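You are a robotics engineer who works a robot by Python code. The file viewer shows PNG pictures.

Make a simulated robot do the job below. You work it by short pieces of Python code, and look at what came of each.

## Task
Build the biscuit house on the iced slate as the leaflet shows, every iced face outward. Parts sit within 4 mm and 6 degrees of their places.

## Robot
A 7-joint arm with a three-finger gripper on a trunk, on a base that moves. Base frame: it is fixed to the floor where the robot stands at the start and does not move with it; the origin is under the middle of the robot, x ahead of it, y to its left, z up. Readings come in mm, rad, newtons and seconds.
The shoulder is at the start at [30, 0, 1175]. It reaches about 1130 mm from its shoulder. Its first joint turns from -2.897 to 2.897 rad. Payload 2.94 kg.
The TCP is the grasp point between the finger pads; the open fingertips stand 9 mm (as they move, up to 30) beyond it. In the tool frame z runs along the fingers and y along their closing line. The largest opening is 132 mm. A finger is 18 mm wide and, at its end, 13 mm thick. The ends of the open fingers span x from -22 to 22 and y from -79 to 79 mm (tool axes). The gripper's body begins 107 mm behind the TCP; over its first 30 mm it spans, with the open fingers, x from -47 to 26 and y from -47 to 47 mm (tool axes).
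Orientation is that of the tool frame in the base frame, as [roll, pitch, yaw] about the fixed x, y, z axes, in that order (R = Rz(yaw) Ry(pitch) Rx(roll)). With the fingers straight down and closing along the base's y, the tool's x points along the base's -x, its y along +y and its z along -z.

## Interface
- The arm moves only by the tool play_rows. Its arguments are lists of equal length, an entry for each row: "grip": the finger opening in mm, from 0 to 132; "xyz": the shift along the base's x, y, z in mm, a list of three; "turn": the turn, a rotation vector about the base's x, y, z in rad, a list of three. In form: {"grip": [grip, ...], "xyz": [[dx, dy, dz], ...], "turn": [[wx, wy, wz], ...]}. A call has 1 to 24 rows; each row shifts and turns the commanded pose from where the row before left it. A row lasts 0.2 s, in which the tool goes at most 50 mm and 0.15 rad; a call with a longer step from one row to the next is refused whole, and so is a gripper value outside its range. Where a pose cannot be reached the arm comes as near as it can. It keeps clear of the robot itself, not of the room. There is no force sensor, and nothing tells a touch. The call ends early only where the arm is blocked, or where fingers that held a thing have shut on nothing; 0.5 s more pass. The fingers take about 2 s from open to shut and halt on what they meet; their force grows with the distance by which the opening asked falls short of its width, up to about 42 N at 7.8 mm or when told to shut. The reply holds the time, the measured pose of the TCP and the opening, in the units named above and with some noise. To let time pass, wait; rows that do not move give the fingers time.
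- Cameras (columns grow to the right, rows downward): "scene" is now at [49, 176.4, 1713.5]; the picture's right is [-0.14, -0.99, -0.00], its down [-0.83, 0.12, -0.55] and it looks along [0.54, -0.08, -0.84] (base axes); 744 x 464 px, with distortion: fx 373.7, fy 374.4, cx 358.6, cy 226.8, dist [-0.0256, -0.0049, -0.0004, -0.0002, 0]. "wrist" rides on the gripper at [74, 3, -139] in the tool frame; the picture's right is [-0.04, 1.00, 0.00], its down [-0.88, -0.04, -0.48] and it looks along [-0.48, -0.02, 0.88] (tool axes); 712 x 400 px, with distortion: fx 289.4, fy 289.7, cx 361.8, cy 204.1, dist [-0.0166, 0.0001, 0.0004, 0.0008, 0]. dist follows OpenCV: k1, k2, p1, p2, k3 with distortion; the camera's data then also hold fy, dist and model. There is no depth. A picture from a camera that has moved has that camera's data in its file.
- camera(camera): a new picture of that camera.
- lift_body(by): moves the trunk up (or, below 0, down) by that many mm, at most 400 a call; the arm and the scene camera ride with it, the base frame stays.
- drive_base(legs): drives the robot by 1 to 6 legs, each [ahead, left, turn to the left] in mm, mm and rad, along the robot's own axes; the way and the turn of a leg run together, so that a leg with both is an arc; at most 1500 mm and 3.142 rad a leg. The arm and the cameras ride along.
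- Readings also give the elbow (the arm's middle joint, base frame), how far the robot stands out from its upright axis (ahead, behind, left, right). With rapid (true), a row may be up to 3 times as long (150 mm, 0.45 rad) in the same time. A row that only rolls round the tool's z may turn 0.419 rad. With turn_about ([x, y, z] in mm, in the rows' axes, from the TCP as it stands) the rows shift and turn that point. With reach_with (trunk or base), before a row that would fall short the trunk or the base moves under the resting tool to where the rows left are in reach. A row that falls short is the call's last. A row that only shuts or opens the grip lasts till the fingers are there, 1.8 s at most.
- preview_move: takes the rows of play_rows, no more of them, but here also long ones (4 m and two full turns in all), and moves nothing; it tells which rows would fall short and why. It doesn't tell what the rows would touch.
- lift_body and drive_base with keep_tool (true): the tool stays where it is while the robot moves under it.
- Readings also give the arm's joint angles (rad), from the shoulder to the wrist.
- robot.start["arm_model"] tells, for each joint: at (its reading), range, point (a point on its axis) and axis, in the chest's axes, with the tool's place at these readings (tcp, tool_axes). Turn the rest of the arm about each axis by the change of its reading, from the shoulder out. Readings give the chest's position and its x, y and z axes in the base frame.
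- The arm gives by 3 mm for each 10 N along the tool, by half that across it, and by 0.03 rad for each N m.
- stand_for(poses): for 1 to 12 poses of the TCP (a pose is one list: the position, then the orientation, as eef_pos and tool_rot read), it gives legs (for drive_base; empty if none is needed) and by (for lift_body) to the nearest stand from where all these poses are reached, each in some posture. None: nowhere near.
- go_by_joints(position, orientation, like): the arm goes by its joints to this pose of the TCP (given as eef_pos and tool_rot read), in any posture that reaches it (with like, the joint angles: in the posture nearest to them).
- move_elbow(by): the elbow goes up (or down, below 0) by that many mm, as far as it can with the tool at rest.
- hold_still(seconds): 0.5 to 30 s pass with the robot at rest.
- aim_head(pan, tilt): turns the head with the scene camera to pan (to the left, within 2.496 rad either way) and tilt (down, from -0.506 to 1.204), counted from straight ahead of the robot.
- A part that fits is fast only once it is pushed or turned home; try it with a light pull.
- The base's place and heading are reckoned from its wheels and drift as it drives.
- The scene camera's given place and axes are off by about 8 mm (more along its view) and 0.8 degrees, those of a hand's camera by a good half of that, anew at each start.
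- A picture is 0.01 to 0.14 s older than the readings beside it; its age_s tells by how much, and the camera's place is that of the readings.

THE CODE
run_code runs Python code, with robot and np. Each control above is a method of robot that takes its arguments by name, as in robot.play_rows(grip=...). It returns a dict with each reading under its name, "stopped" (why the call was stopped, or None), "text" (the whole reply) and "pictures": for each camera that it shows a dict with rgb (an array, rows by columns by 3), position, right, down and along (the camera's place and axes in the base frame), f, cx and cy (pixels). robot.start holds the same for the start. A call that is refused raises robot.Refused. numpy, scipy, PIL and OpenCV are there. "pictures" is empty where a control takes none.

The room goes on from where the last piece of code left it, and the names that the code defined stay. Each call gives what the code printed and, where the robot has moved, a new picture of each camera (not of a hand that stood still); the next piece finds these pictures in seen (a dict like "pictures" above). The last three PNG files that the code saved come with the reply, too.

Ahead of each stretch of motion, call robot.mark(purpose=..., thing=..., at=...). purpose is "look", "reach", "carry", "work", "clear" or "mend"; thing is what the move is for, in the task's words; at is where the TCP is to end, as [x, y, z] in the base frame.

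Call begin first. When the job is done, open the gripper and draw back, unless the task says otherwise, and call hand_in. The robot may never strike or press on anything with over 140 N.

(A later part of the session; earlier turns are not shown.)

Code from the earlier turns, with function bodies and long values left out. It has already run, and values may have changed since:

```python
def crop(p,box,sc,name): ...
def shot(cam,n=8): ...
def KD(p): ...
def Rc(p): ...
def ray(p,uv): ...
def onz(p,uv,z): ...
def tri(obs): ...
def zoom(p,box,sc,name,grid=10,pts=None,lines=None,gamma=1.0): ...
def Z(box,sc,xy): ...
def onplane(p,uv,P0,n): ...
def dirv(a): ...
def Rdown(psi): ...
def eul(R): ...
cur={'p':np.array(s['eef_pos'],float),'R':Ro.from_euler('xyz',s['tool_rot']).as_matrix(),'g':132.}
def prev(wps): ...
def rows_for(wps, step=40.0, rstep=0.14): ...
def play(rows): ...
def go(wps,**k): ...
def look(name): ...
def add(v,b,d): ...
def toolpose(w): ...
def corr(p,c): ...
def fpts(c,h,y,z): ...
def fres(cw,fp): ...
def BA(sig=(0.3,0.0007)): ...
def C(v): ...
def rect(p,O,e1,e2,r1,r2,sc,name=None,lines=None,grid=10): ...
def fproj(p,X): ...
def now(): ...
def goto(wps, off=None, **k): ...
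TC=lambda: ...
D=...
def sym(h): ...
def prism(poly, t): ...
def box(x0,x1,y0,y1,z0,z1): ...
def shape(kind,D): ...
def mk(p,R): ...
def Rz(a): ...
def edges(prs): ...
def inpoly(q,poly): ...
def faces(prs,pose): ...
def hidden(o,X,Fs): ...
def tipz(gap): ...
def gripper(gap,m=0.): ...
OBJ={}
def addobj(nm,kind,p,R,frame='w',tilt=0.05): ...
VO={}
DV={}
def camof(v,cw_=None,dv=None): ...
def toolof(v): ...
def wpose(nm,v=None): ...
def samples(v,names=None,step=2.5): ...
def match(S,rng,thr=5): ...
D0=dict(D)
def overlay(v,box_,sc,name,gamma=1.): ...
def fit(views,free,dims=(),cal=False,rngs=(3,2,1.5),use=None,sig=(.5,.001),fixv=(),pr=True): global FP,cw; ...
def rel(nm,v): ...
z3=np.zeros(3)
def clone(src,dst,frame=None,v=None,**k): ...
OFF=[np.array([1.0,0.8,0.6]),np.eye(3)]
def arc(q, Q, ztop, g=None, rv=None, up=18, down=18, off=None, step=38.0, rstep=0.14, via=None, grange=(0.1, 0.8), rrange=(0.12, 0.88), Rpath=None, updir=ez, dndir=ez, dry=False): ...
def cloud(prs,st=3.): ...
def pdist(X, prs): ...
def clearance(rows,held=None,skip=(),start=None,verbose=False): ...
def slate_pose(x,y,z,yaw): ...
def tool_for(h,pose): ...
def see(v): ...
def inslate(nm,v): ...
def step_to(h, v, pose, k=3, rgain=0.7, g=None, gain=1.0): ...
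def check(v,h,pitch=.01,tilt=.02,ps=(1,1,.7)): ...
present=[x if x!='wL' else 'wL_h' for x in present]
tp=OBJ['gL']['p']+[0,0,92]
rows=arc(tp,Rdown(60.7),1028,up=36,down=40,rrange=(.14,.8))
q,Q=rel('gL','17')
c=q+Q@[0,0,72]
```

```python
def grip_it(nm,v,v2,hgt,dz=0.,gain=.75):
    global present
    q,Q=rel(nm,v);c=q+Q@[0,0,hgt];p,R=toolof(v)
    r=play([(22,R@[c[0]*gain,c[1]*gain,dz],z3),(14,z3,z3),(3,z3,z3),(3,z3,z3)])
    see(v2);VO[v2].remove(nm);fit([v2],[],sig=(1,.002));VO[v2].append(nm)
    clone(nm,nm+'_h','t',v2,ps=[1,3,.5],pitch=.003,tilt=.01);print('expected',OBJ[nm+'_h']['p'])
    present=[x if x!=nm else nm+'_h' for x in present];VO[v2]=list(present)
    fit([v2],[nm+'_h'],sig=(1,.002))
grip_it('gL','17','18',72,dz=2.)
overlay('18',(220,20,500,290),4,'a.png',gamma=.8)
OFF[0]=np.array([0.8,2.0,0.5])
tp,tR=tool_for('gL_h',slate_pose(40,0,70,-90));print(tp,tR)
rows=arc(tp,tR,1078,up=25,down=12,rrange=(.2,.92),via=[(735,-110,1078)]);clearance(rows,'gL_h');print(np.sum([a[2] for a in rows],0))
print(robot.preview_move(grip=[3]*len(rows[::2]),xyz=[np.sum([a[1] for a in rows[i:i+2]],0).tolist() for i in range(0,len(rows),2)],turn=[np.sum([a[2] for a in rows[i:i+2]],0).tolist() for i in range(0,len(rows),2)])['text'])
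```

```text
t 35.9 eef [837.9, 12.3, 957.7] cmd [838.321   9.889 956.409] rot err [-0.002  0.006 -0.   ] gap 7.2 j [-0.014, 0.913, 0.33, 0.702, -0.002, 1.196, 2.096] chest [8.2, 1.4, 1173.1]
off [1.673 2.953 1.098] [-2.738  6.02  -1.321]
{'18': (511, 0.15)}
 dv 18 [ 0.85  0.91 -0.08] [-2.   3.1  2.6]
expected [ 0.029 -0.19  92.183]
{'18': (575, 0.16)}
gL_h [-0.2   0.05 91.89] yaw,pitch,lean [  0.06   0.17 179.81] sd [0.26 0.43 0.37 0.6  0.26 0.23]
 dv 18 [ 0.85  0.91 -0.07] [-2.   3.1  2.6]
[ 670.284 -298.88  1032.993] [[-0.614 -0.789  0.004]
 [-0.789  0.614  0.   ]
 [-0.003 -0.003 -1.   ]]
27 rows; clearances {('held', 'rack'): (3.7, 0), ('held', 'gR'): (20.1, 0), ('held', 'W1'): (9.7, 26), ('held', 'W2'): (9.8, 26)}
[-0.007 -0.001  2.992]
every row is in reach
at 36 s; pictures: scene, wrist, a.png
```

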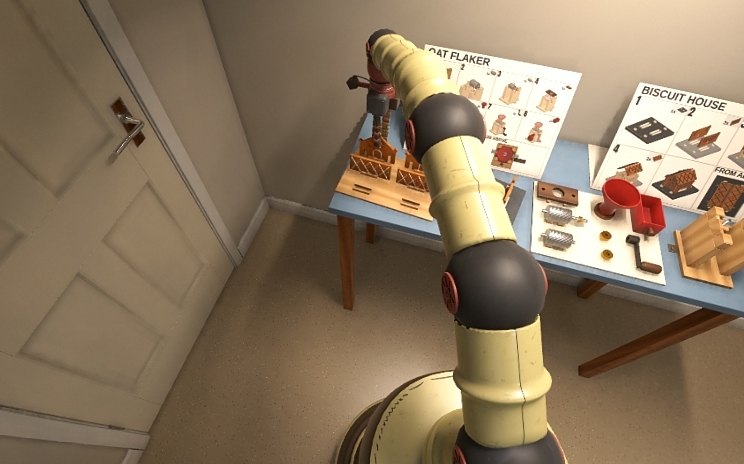

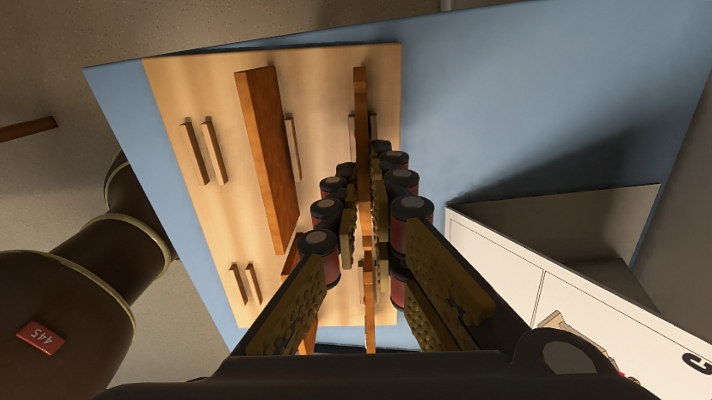

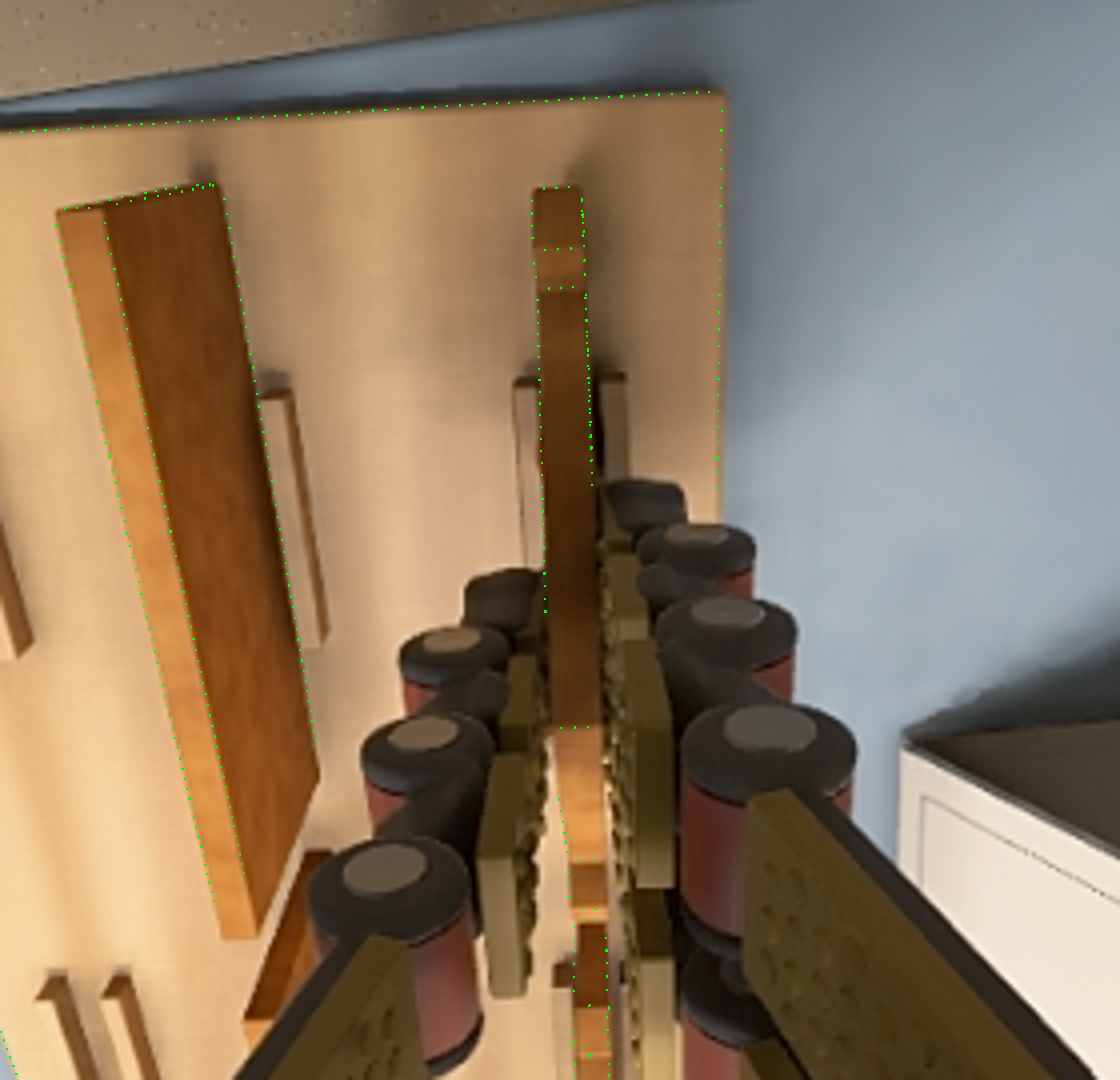

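```python
b=((220,20),4);o=OBJ['rL']
for y,pts in((3.5,[(56,211),(222,939)]),(-3.5,[(104,208),(256,938),(218,184),(319,775),(279,1020),(331,850)])):
    print((onplane(camof('18'),Z(*b,pts),o['p']+y*o['R'][:,1],o['R'][:,1])-o['p'])@o['R'])
rows=arc(tp,tR,1078,up=25,down=12,rrange=(.14,.98),via=[(735,-110,1078)],rstep=.149);clearance(rows,'gL_h')
robot.mark(purpose='carry',thing='far gable',at=(tp-[0,0,70]).tolist())
r=play(rows)
see('19');check('19','gL_h');overlay('19',(250,10,610,340),4,'a.png',gamma=.8)
```

```text
[[ 59.9     3.5    58.29 ]
 [-64.781   3.5    59.623]]
[[ 59.951  -3.5    58.887]
 [-63.702  -3.5    61.006]
 [ 60.236  -3.5     2.886]
 [-62.822  -3.5     2.442]
 [-85.874  -3.5    58.518]
 [-82.957  -3.5     3.201]]
24 rows; clearances {('held', 'rack'): (3.7, 0), ('held', 'gR'): (20.1, 0), ('held', 'W1'): (9.7, 23), ('held', 'W2'): (9.8, 23)}
t 41.3 eef [668.5, -301.9, 1032.9] cmd [ 669.484 -300.88  1032.493] rot err [0.001 0.001 0.   ] gap 7.2 j [0.445, 0.487, 0.499, 1.068, 0.002, 1.08, -1.358] chest [5.8, -1.6, 1174.4]
off [ 0.565 -1.831  0.85 ] [0.97  0.85  1.056]
{'19': (586, 0.15)}
gL_h19 [-0.23 -0.02 91.98] yaw,pitch,lean [  -0.01    0.22 -179.92] sd [0.43 0.42 0.49 0.59 0.65 0.2 ]
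 dv 19 [0.99 0.15 0.51] [-0.8 -1.8  0.5]
gL_h19 in slate [40.74 -2.86 69.83] [-89.8   -0.08   0.11]
at 41 s; pictures: scene, wrist, a.png
```

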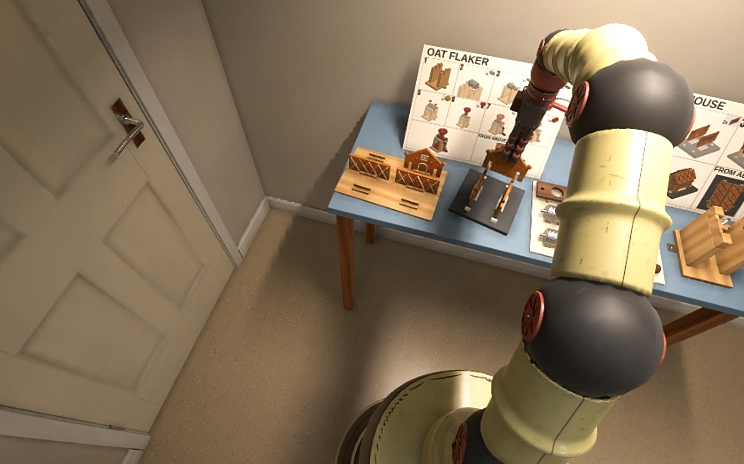

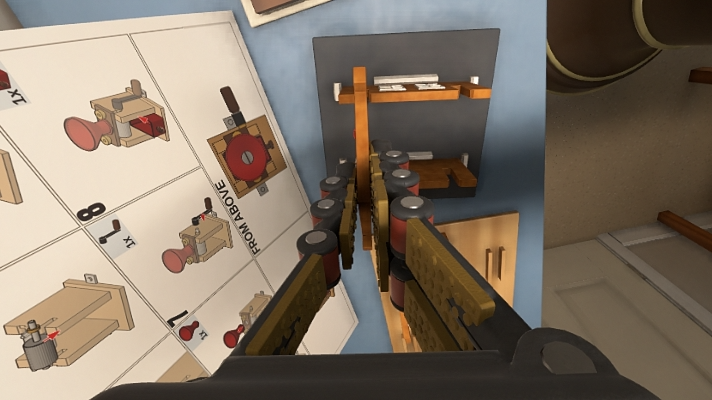

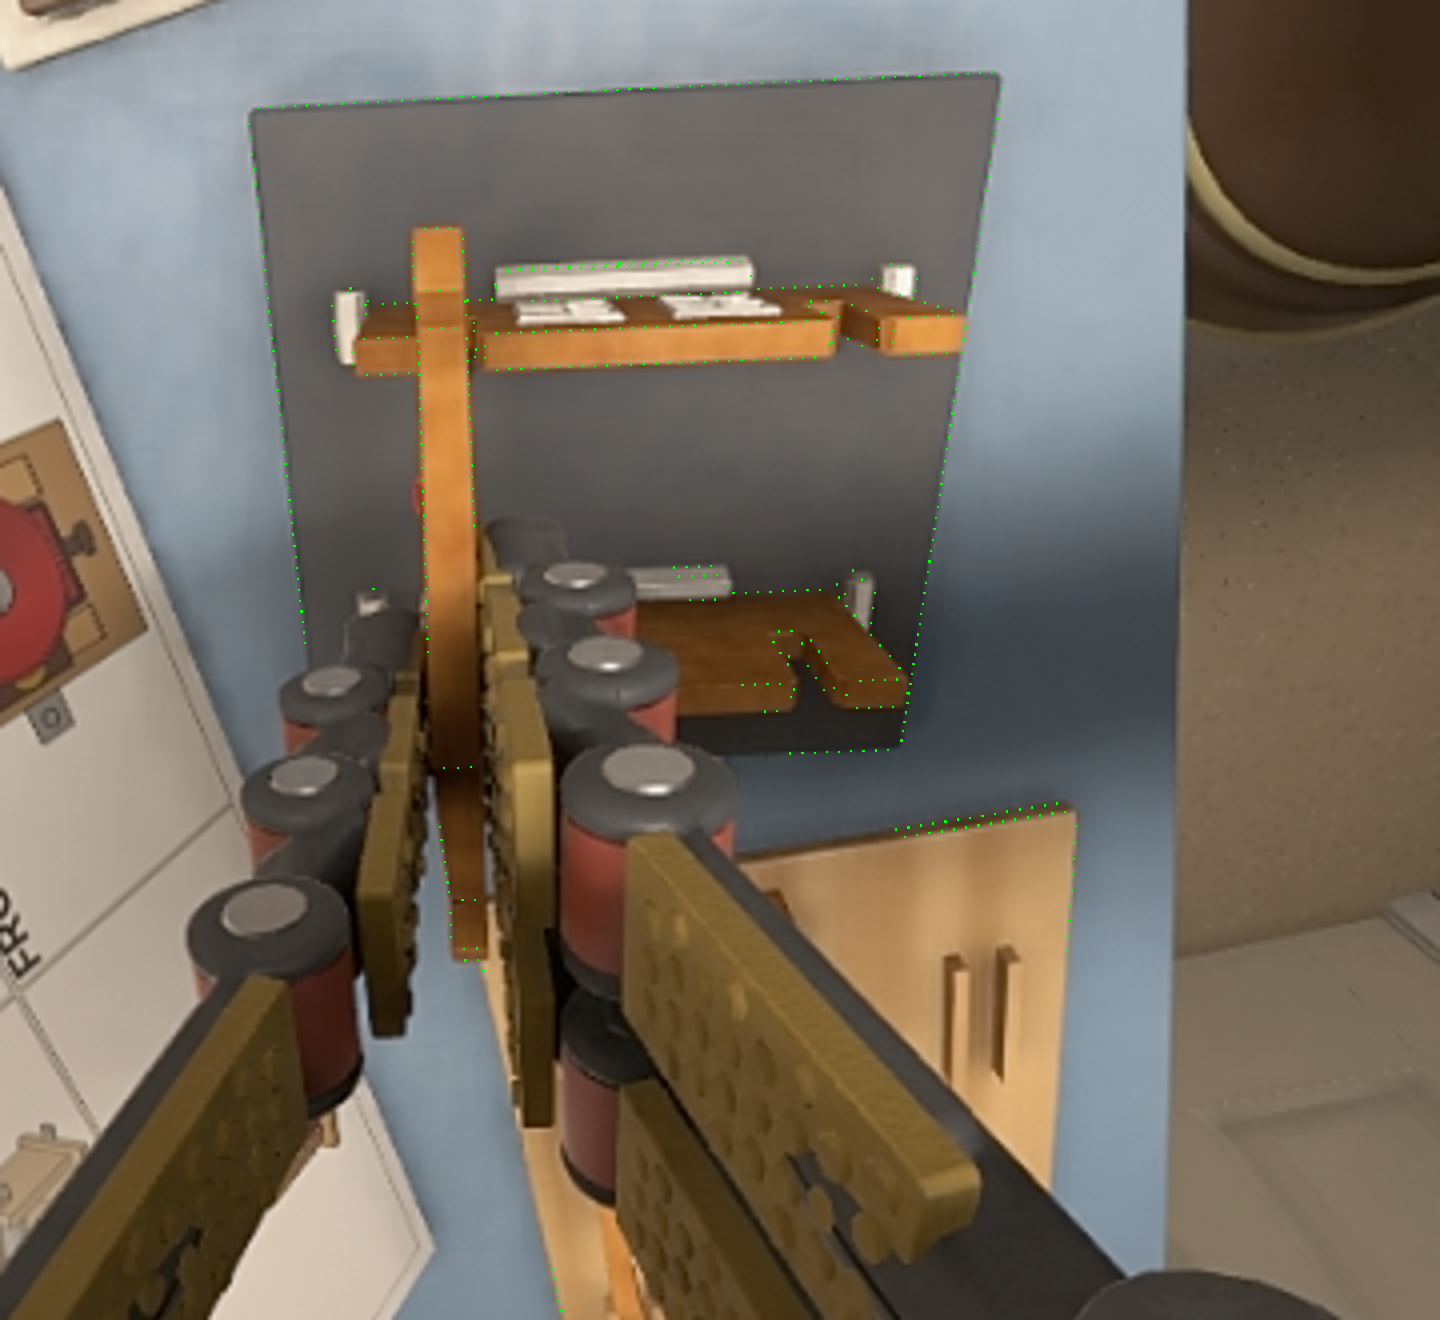

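```python
D['rl']=62.;D0['rl']=62.
OBJ['rL']['p']=OBJ['rL']['p']-1.9*dirv(60.6);OBJ['rR']['p']=OBJ['rR']['p']+1.9*dirv(60.6)
rows=step_to('gL_h19','19',slate_pose(40.1,0,64,-90),k=2,gain=.8,rgain=.5)+[(3,np.array([0,0,-d_]),z3) for d_ in(4,6,9,9)]
r=play(rows)
see('20');q,e=check('20','gL_h');overlay('20',(290,10,530,260),5,'a.png',gamma=.8)
```

```text
t 43.4 eef [668.9, -298.4, 998.5] cmd [ 670.52  -298.864  998.664] rot err [-0.     0.001  0.001] gap 7.2 j [0.438, 0.508, 0.525, 1.079, 0.002, 1.021, -1.349] chest [5.9, -1.7, 1174.4]
off [-2.455  1.285 -0.206] [0.485 3.085 1.512]
{'20': (646, 0.17)}
gL_h20 [-0.07 -0.14 92.05] yaw,pitch,lean [  -0.03    0.36 -179.85] sd [0.45 0.43 0.5  0.6  0.69 0.2 ]
 dv 20 [-1.14  0.74  0.4 ] [-0.6 -0.7  0.2]
gL_h20 in slate [38.32  0.11 35.26] [-89.9   -0.27   0.1 ]
at 43 s; pictures: scene, wrist, a.png
```

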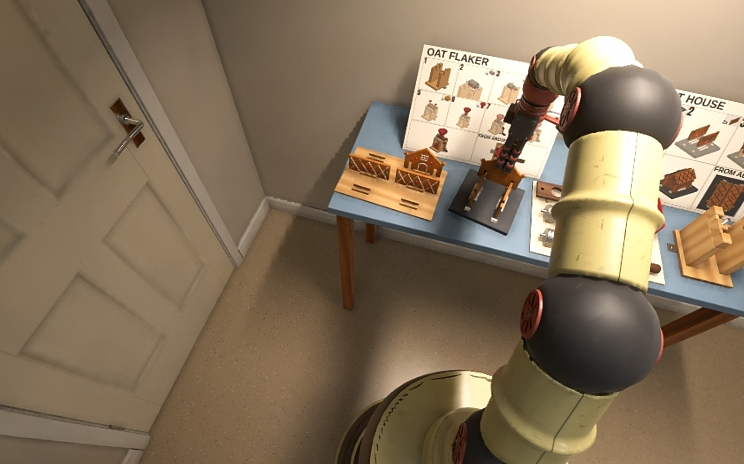

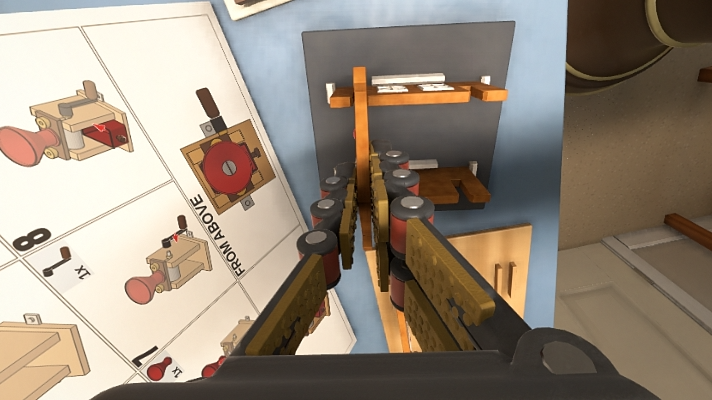

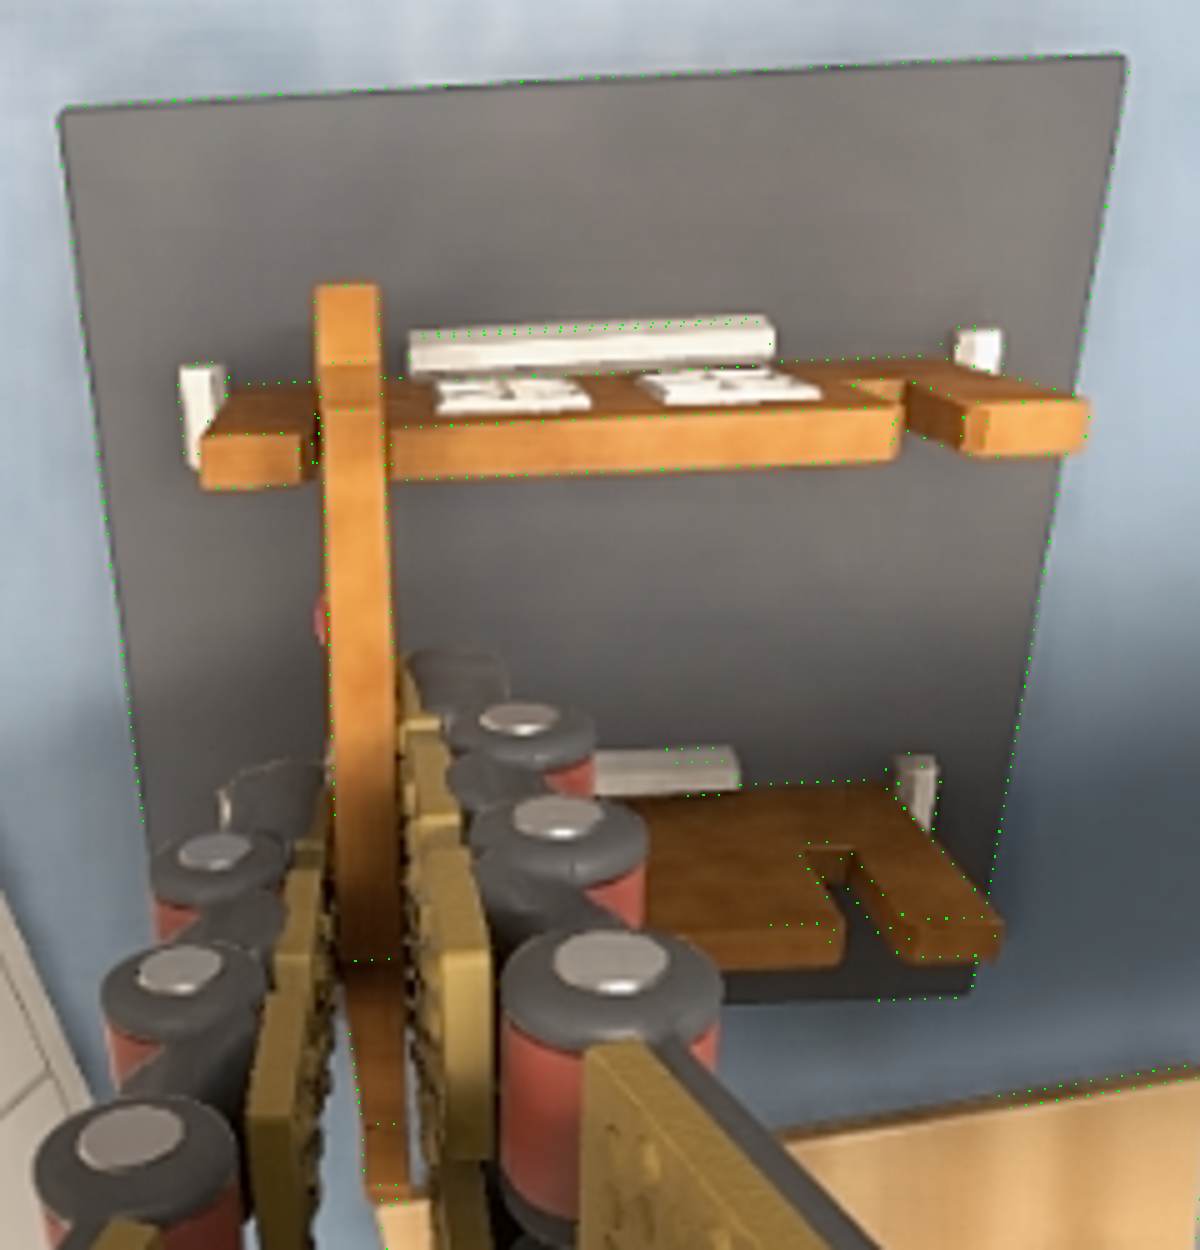

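```python
r=play(step_to('gL_h20','20',slate_pose(40.1,0,21,-90),k=4,gain=.8,rgain=.5))
see('21');q,e=check('21','gL_h')
if q[2]<23:
    rows=step_to('gL_h21','21',slate_pose(40.1,0,2.5,-90),k=3,gain=.6,rgain=.3)+[(3,np.array([0,0,-3.]),z3)]
    r=play(rows);see('22');q,e=check('22','gL_h');overlay('22',(290,10,530,260),5,'a.png',gamma=.8)
```

```text
t 44.7 eef [669.6, -298.1, 985.1] cmd [ 671.518 -300.023  984.404] rot err [-0.004  0.004  0.004] gap 7.2 j [0.438, 0.525, 0.532, 1.073, 0.002, 1.004, -1.351] chest [5.9, -1.6, 1174.4]
off [-1.309  1.797  1.216] [-2.641  3.745  3.634]
{'21': (694, 0.32)}
gL_h21 [-0.18 -0.14 91.97] yaw,pitch,lean [  -0.09    0.25 -179.82] sd [0.44 0.45 0.49 0.62 0.66 0.21]
 dv 21 [-0.59 -2.13  0.71] [ 6.9 -0.9 -0.8]
gL_h21 in slate [39.8   0.36 21.39] [-89.81   0.24   0.14]
t 45.8 eef [671.7, -298.2, 964.0] cmd [ 671.648 -300.253  962.515] rot err [-0.006  0.002  0.005] gap 7.2 j [0.436, 0.546, 0.545, 1.072, 0.0, 0.972, -1.347] chest [5.8, -1.7, 1174.4]
off [-0.493  2.531  1.382] [-2.091  2.914  2.588]
{'22': (717, 0.32)}
gL_h22 [-0.2  -0.29 91.94] yaw,pitch,lean [   0.      0.24 -179.76] sd [0.44 0.44 0.49 0.61 0.66 0.23]
 dv 22 [-0.55 -1.02 -0.01] [ 4.7 -1.4  0.1]
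gL_h22 in slate [40.22  1.48  0.71] [-89.96   0.11   0.16]
at 46 s; pictures: scene, wrist, a.png
```

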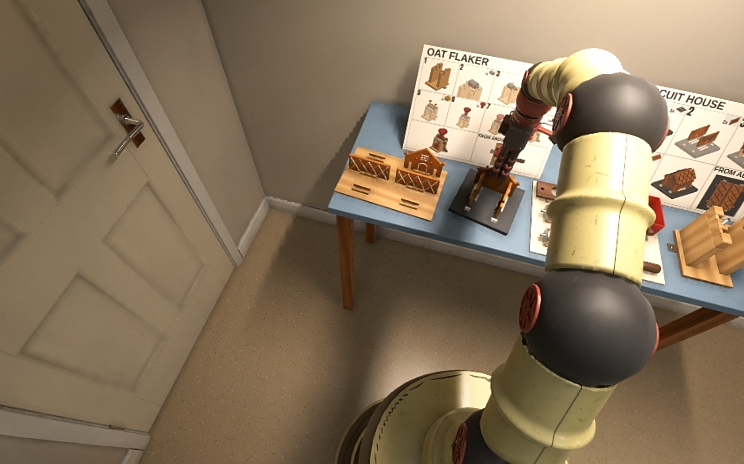

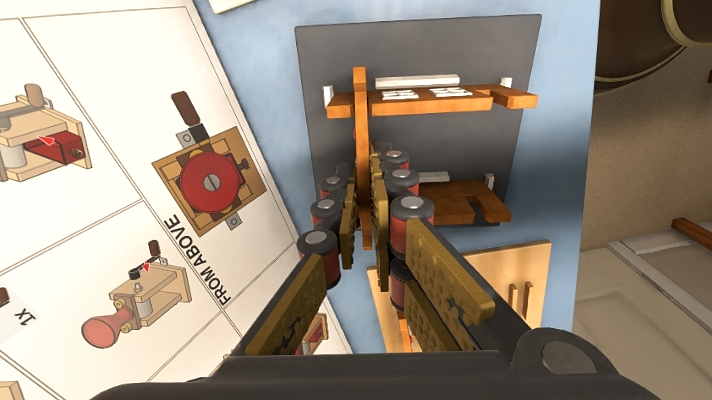

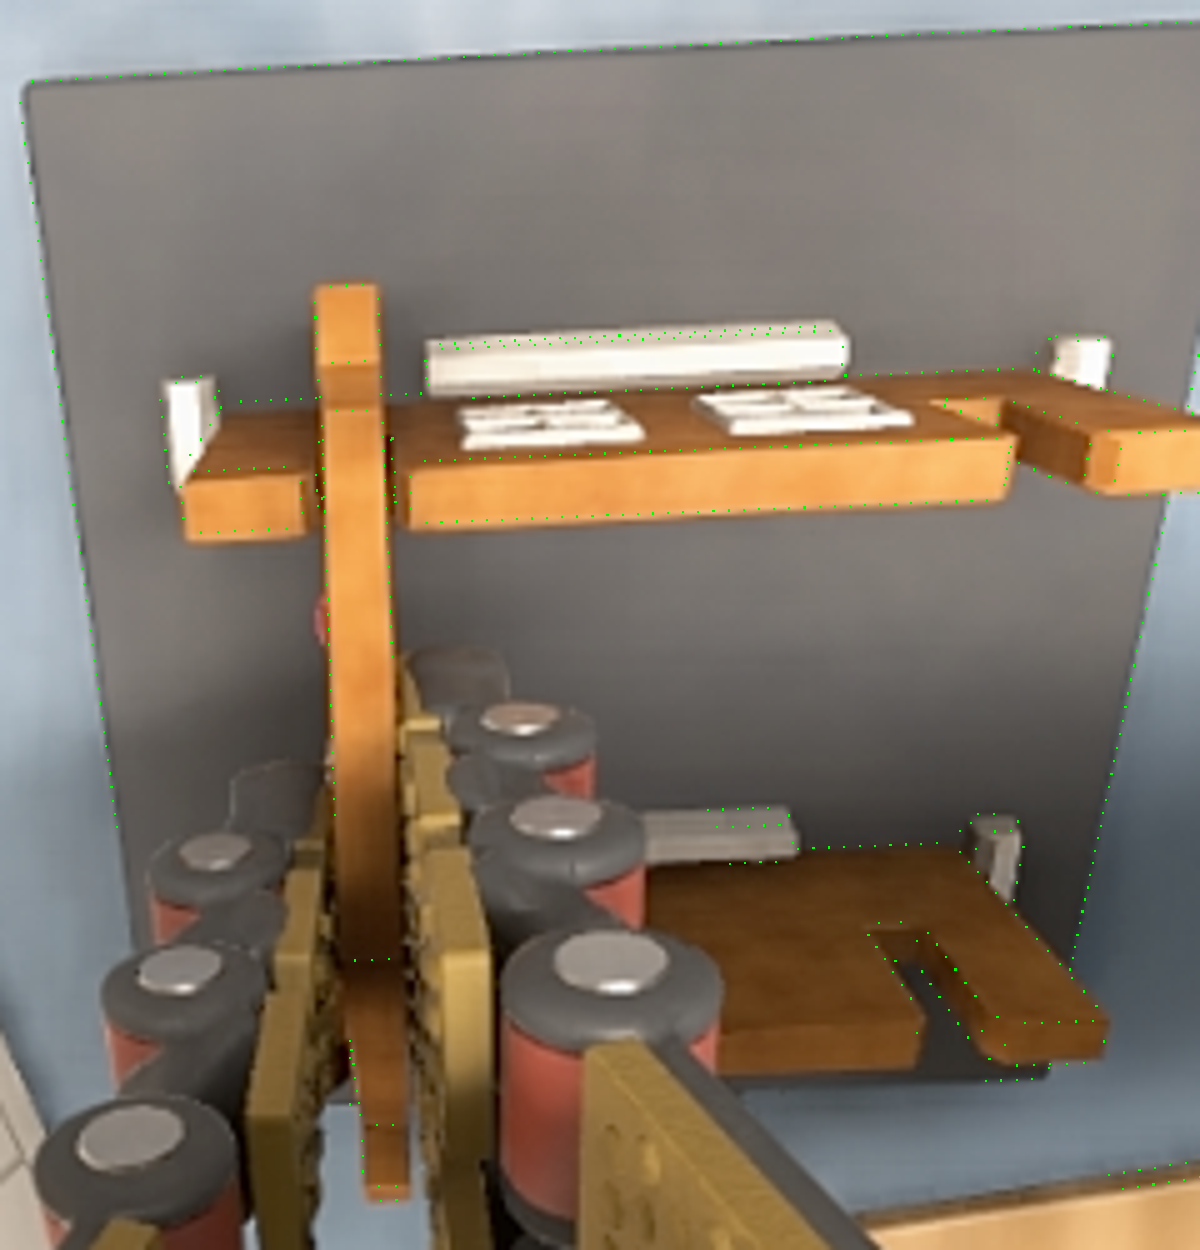

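```python
def renew(names,v,**k):
    global present
    out=[]
    for nm in names:
        old=[x for x in VO[v] if x.split('@')[0]==nm][0];new=nm+'@'+v;on=OBJ[old].get('on')
        if new!=old:
            clone(old,new,v=v,**{**dict(ps=[1.5,1.5,1.5],tilt=.02),**k})
            if on: OBJ[new]['on']=on
        present=[new if x==old else x for x in present];VO[v]=[new if x==old else x for x in VO[v]];out.append(new)
    return out
fr=renew(['W1','W2'],'22');DV['22']=np.zeros(6)
fit(['22'],fr+['gL_h22'],sig=(1,.002))
for x in fr+['gL_h22']: inslate(x,'22')
```

```text
{'22': (704, 0.14)}
W1@22 [ 663.15 -242.95  871.1 ] yaw,pitch,lean [-37.61  -0.     0.28] sd [0.47 0.72 0.15 0.65 0.5  1.44]
W2@22 [ 616.1  -303.52  871.12] yaw,pitch,lean [142.57  -0.     0.04] sd [0.14 0.15 0.14 0.2  0.16 0.12]
gL_h22 [-0.19 -0.24 91.93] yaw,pitch,lean [   0.02    0.24 -179.81] sd [0.44 0.44 0.49 0.6  0.66 0.23]
 dv 22 [-0.12  0.69  0.05] [-0.9 -0.3  2.1]
W1@22 in slate [-0.27 39.23 -0.  ] [ 0.35 -0.    0.28]
W2@22 in slate [ -0.12 -37.46   0.02] [-179.47   -0.      0.04]
gL_h22 in slate [40.1   1.71  1.08] [-89.91  -0.22   0.21]
at 46 s; pictures: none, as the robot has not moved
```

```python
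sx,sy=OBJ['slate']['R'][:,0],OBJ['slate']['R'][:,1]
r=play([(3,-1.4*sy+[0,0,-.4],z3),(3,np.array([0,0,-.9]),z3)])
see('23');fr=renew(['W1','W2'],'23');fit(['23'],fr,sig=(1,.002));q,e=check('23','gL_h')
if q[2]<1.6:
    robot.mark(purpose='clear',thing='far gable',at=(cur['p']+[0,0,1]).tolist())
    r=play([(30,z3,z3)])
    present.remove('gL_h');addobj('G1','g',*slate_pose(q[0],q[1],0,-90));present.append('G1')
    see('24');fr=renew(['W1','W2'],'24');fit(['24'],fr+['G1'],sig=(1,.002))
    for x in fr+['G1']: inslate(x,'24')
    overlay('24',(290,10,560,260),5,'a.png',gamma=.8)
```

```text
t 46.4 eef [671.2, -298.7, 963.7] cmd [ 670.787 -301.357  961.215] rot err [ 0.001 -0.002  0.005] gap 7.2 j [0.442, 0.546, 0.545, 1.073, 0.009, 0.97, -1.356] chest [5.3, -0.1, 1174.1]
off [-0.199  3.895  3.58 ] [ 3.393 -3.062  2.534]
{'23': (679, 0.16)}
W1@23 [ 663.1  -242.84  871.1 ] yaw,pitch,lean [-37.48  -0.     0.5 ] sd [0.54 0.89 0.15 0.83 0.63 1.56]
W2@23 [ 616.07 -303.46  871.12] yaw,pitch,lean [142.6   -0.    -0.28] sd [0.14 0.15 0.14 0.19 0.15 0.12]
 dv 23 [-0.37 -0.1   0.78] [-2.1  0.2  2.3]
{'23': (704, 0.16)}
gL_h23 [-0.18 -0.2  91.94] yaw,pitch,lean [   0.      0.25 -179.83] sd [0.44 0.44 0.49 0.6  0.66 0.23]
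 dv 23 [-0.38 -0.14  0.77] [-1.9  0.1  2.2]
gL_h23 in slate [39.93  1.65  0.88] [-89.9    0.17   0.29]
t 47.6 eef [669.8, -298.8, 961.3] cmd [ 670.787 -301.357  961.215] rot err [ 0.003 -0.003  0.004] gap 30.4 j [0.443, 0.545, 0.546, 1.075, 0.01, 0.967, -1.358] chest [6.9, -1.0, 1173.5]
off [-2.236  2.446 -0.358] [ 5.186 -2.226  4.648]
{'24': (715, 0.16)}
W1@24 [ 663.26 -243.05  871.11] yaw,pitch,lean [-37.39  -0.     0.57] sd [0.26 0.38 0.15 0.61 0.47 0.45]
W2@24 [ 616.15 -303.47  871.12] yaw,pitch,lean [142.58  -0.    -0.3 ] sd [0.13 0.14 0.14 0.19 0.15 0.11]
G1 [ 672.07 -297.01  870.28] yaw,pitch,lean [-127.95   -3.      0.1 ] sd [1.02 1.08 1.62 1.29 1.18 0.23]
 dv 24 [-1.    1.53 -0.38] [-0.8  0.5 -0.2]
W1@24 in slate [-0.13 39.22  0.  ] [ 0.57 -0.    0.57]
W2@24 in slate [ -0.11 -37.39   0.02] [-179.46   -0.     -0.3 ]
G1 in slate [40.01  2.1  -0.82] [-89.99  -3.     0.1 ]
at 48 s; pictures: scene, wrist, a.png
```

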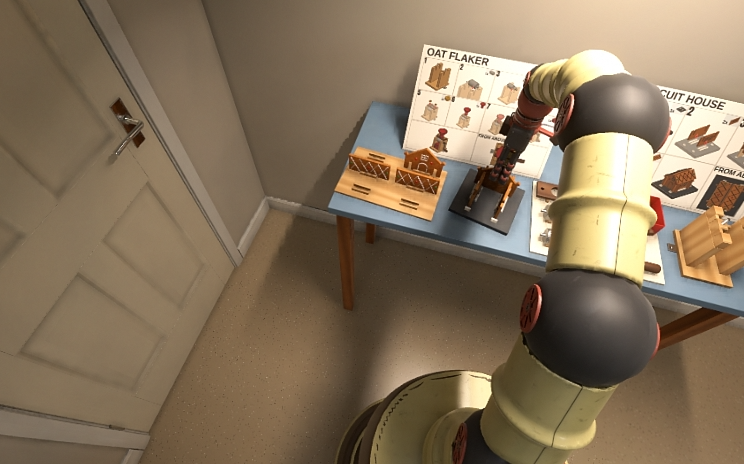

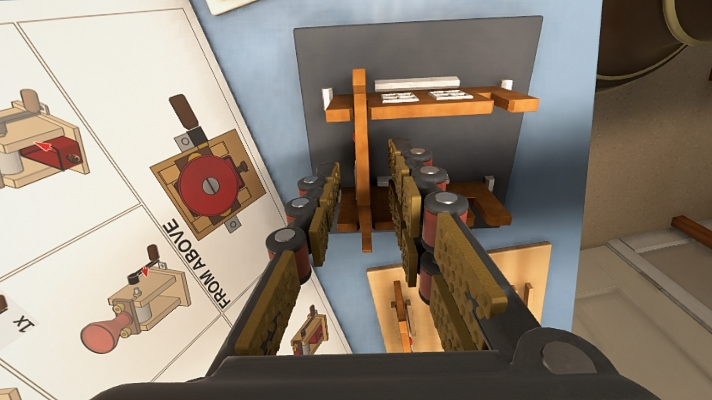

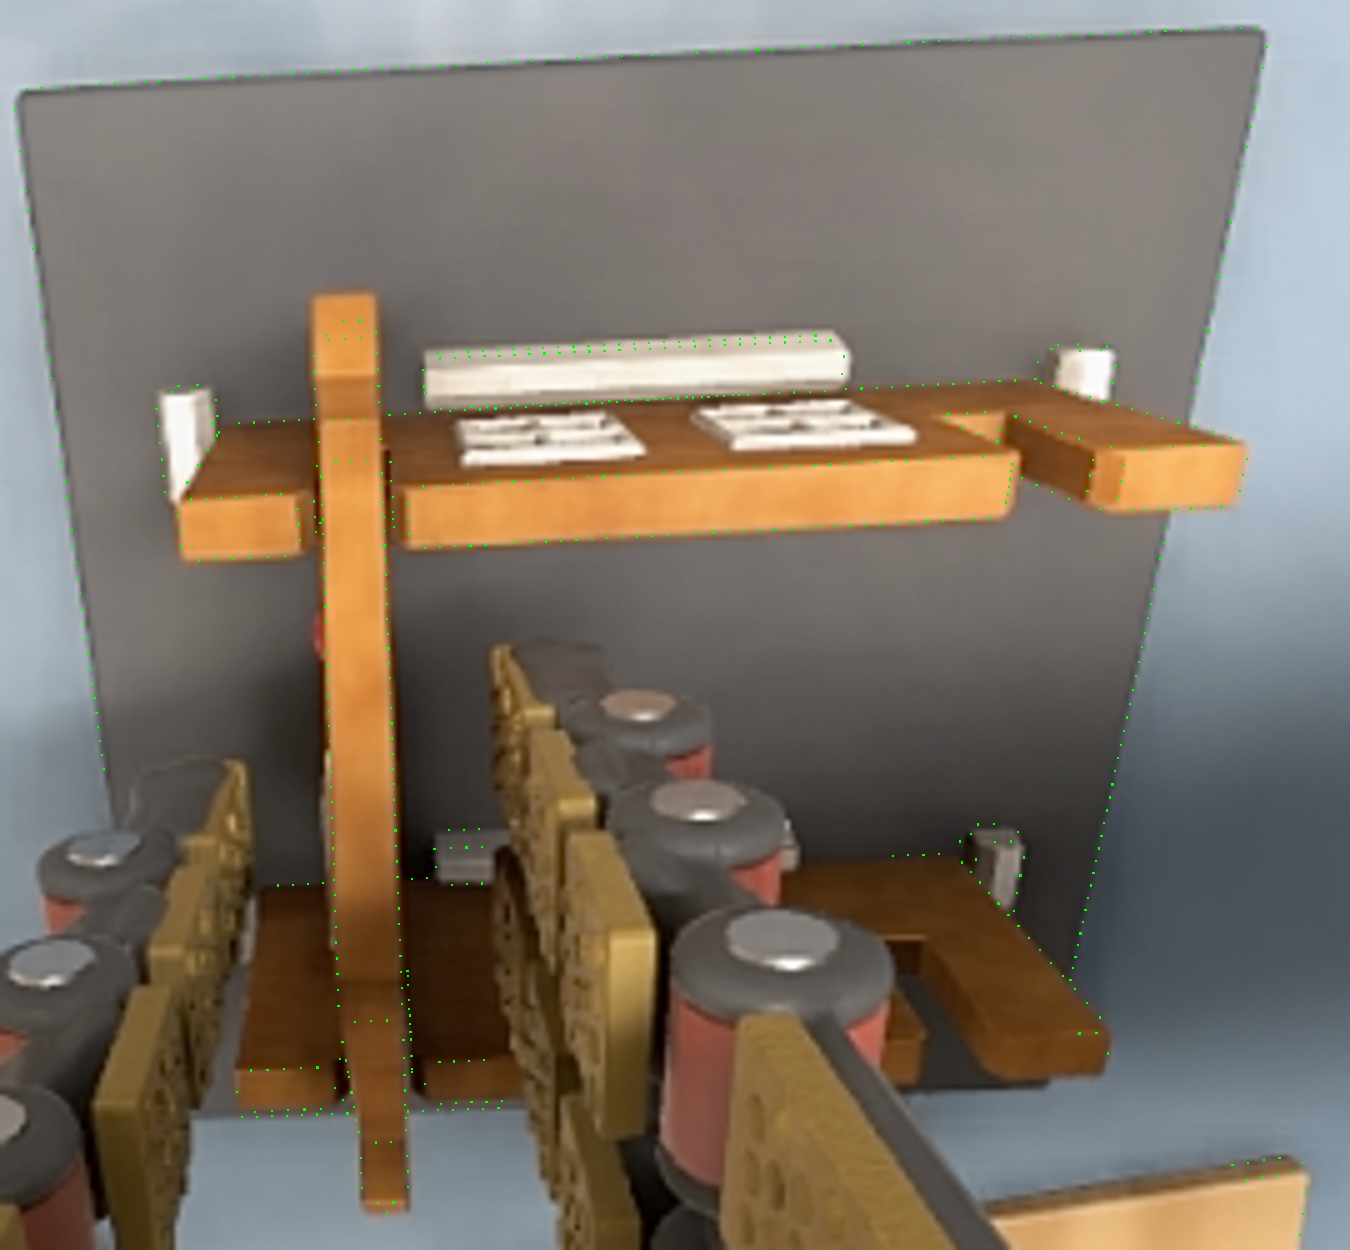

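```python
addobj('G1','g',*slate_pose(40,1.3,0,-90));OBJ['G1']['on']='slate';OBJ['G1']['ps']=[1,1,1]
fit(['24'],fr+['G1'],sig=(1,.002),rngs=(2,1.5));inslate('G1','24')
overlay('24',(290,10,560,260),5,'b.png',gamma=.8)
OFF[0]=np.array([-0.3,2.5,0.8])
tp=OBJ['gR']['p']+[0,0,92]
rows=arc(tp,Rdown(240.6),1022,up=32,down=36,rrange=(.2,.8));clearance(rows)
robot.mark(purpose='reach',thing='near gable',at=tp.tolist())
r=play(rows+[(30,z3,z3)])
see('25');fit(['25'],['gR'],sig=(1,.002))
q,Q=rel('gR','25');c=q+Q@[0,0,72];print(c,Q);overlay('25',(240,0,600,350),4,'a.png',gamma=.8)
```

```text
{'24': (708, 0.16)}
W1@24 [ 663.27 -243.08  871.11] yaw,pitch,lean [-37.4   -0.     0.58] sd [0.26 0.38 0.15 0.61 0.47 0.44]
W2@24 [ 616.17 -303.49  871.12] yaw,pitch,lean [142.57  -0.    -0.28] sd [0.13 0.14 0.14 0.19 0.15 0.11]
G1 [ 671.31 -297.54  871.14] yaw,pitch,lean [-127.96    0.     -0.16] sd [0.29 0.25 0.15 0.29 0.36 0.22]
 dv 24 [-1.07  1.55 -0.32] [-1.   0.2 -0.3]
G1 in slate [39.74  1.22  0.04] [-90.     0.    -0.16]
11 rows; clearances {('hand', 'W1@24'): (13.1, 0), ('hand', 'W2@24'): (11.6, 0), ('hand', 'G1'): (11.2, 2), ('hand', 'gR'): (11.1, 10), ('hand', 'rR'): (33.6, 10)}
t 51.2 eef [769.7, -113.7, 958.0] cmd [ 768.633 -115.438  957.231] rot err [ 0.002  0.004 -0.002] gap 30.4 j [0.157, 0.677, 0.483, 0.927, 0.003, 1.052, -1.213] chest [7.3, -0.2, 1173.1]
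off [0.685 1.457 0.863] [ 3.001  2.421 -4.15 ]
{'25': (552, 0.21)}
gR [ 768.11 -112.95  865.7 ] yaw,pitch,lean [60.69  0.    0.21] sd [0.3  0.22 0.15 0.21 0.36 0.17]
 dv 25 [-2.   -0.31 -0.6 ] [ 0.8 -6.4 -1. ]
[-0.743  2.074 20.858] [[-1.     0.003 -0.003]
 [ 0.003  1.     0.006]
 [ 0.003  0.006 -1.   ]]
at 51 s; pictures: scene, wrist, b.png, a.png
```

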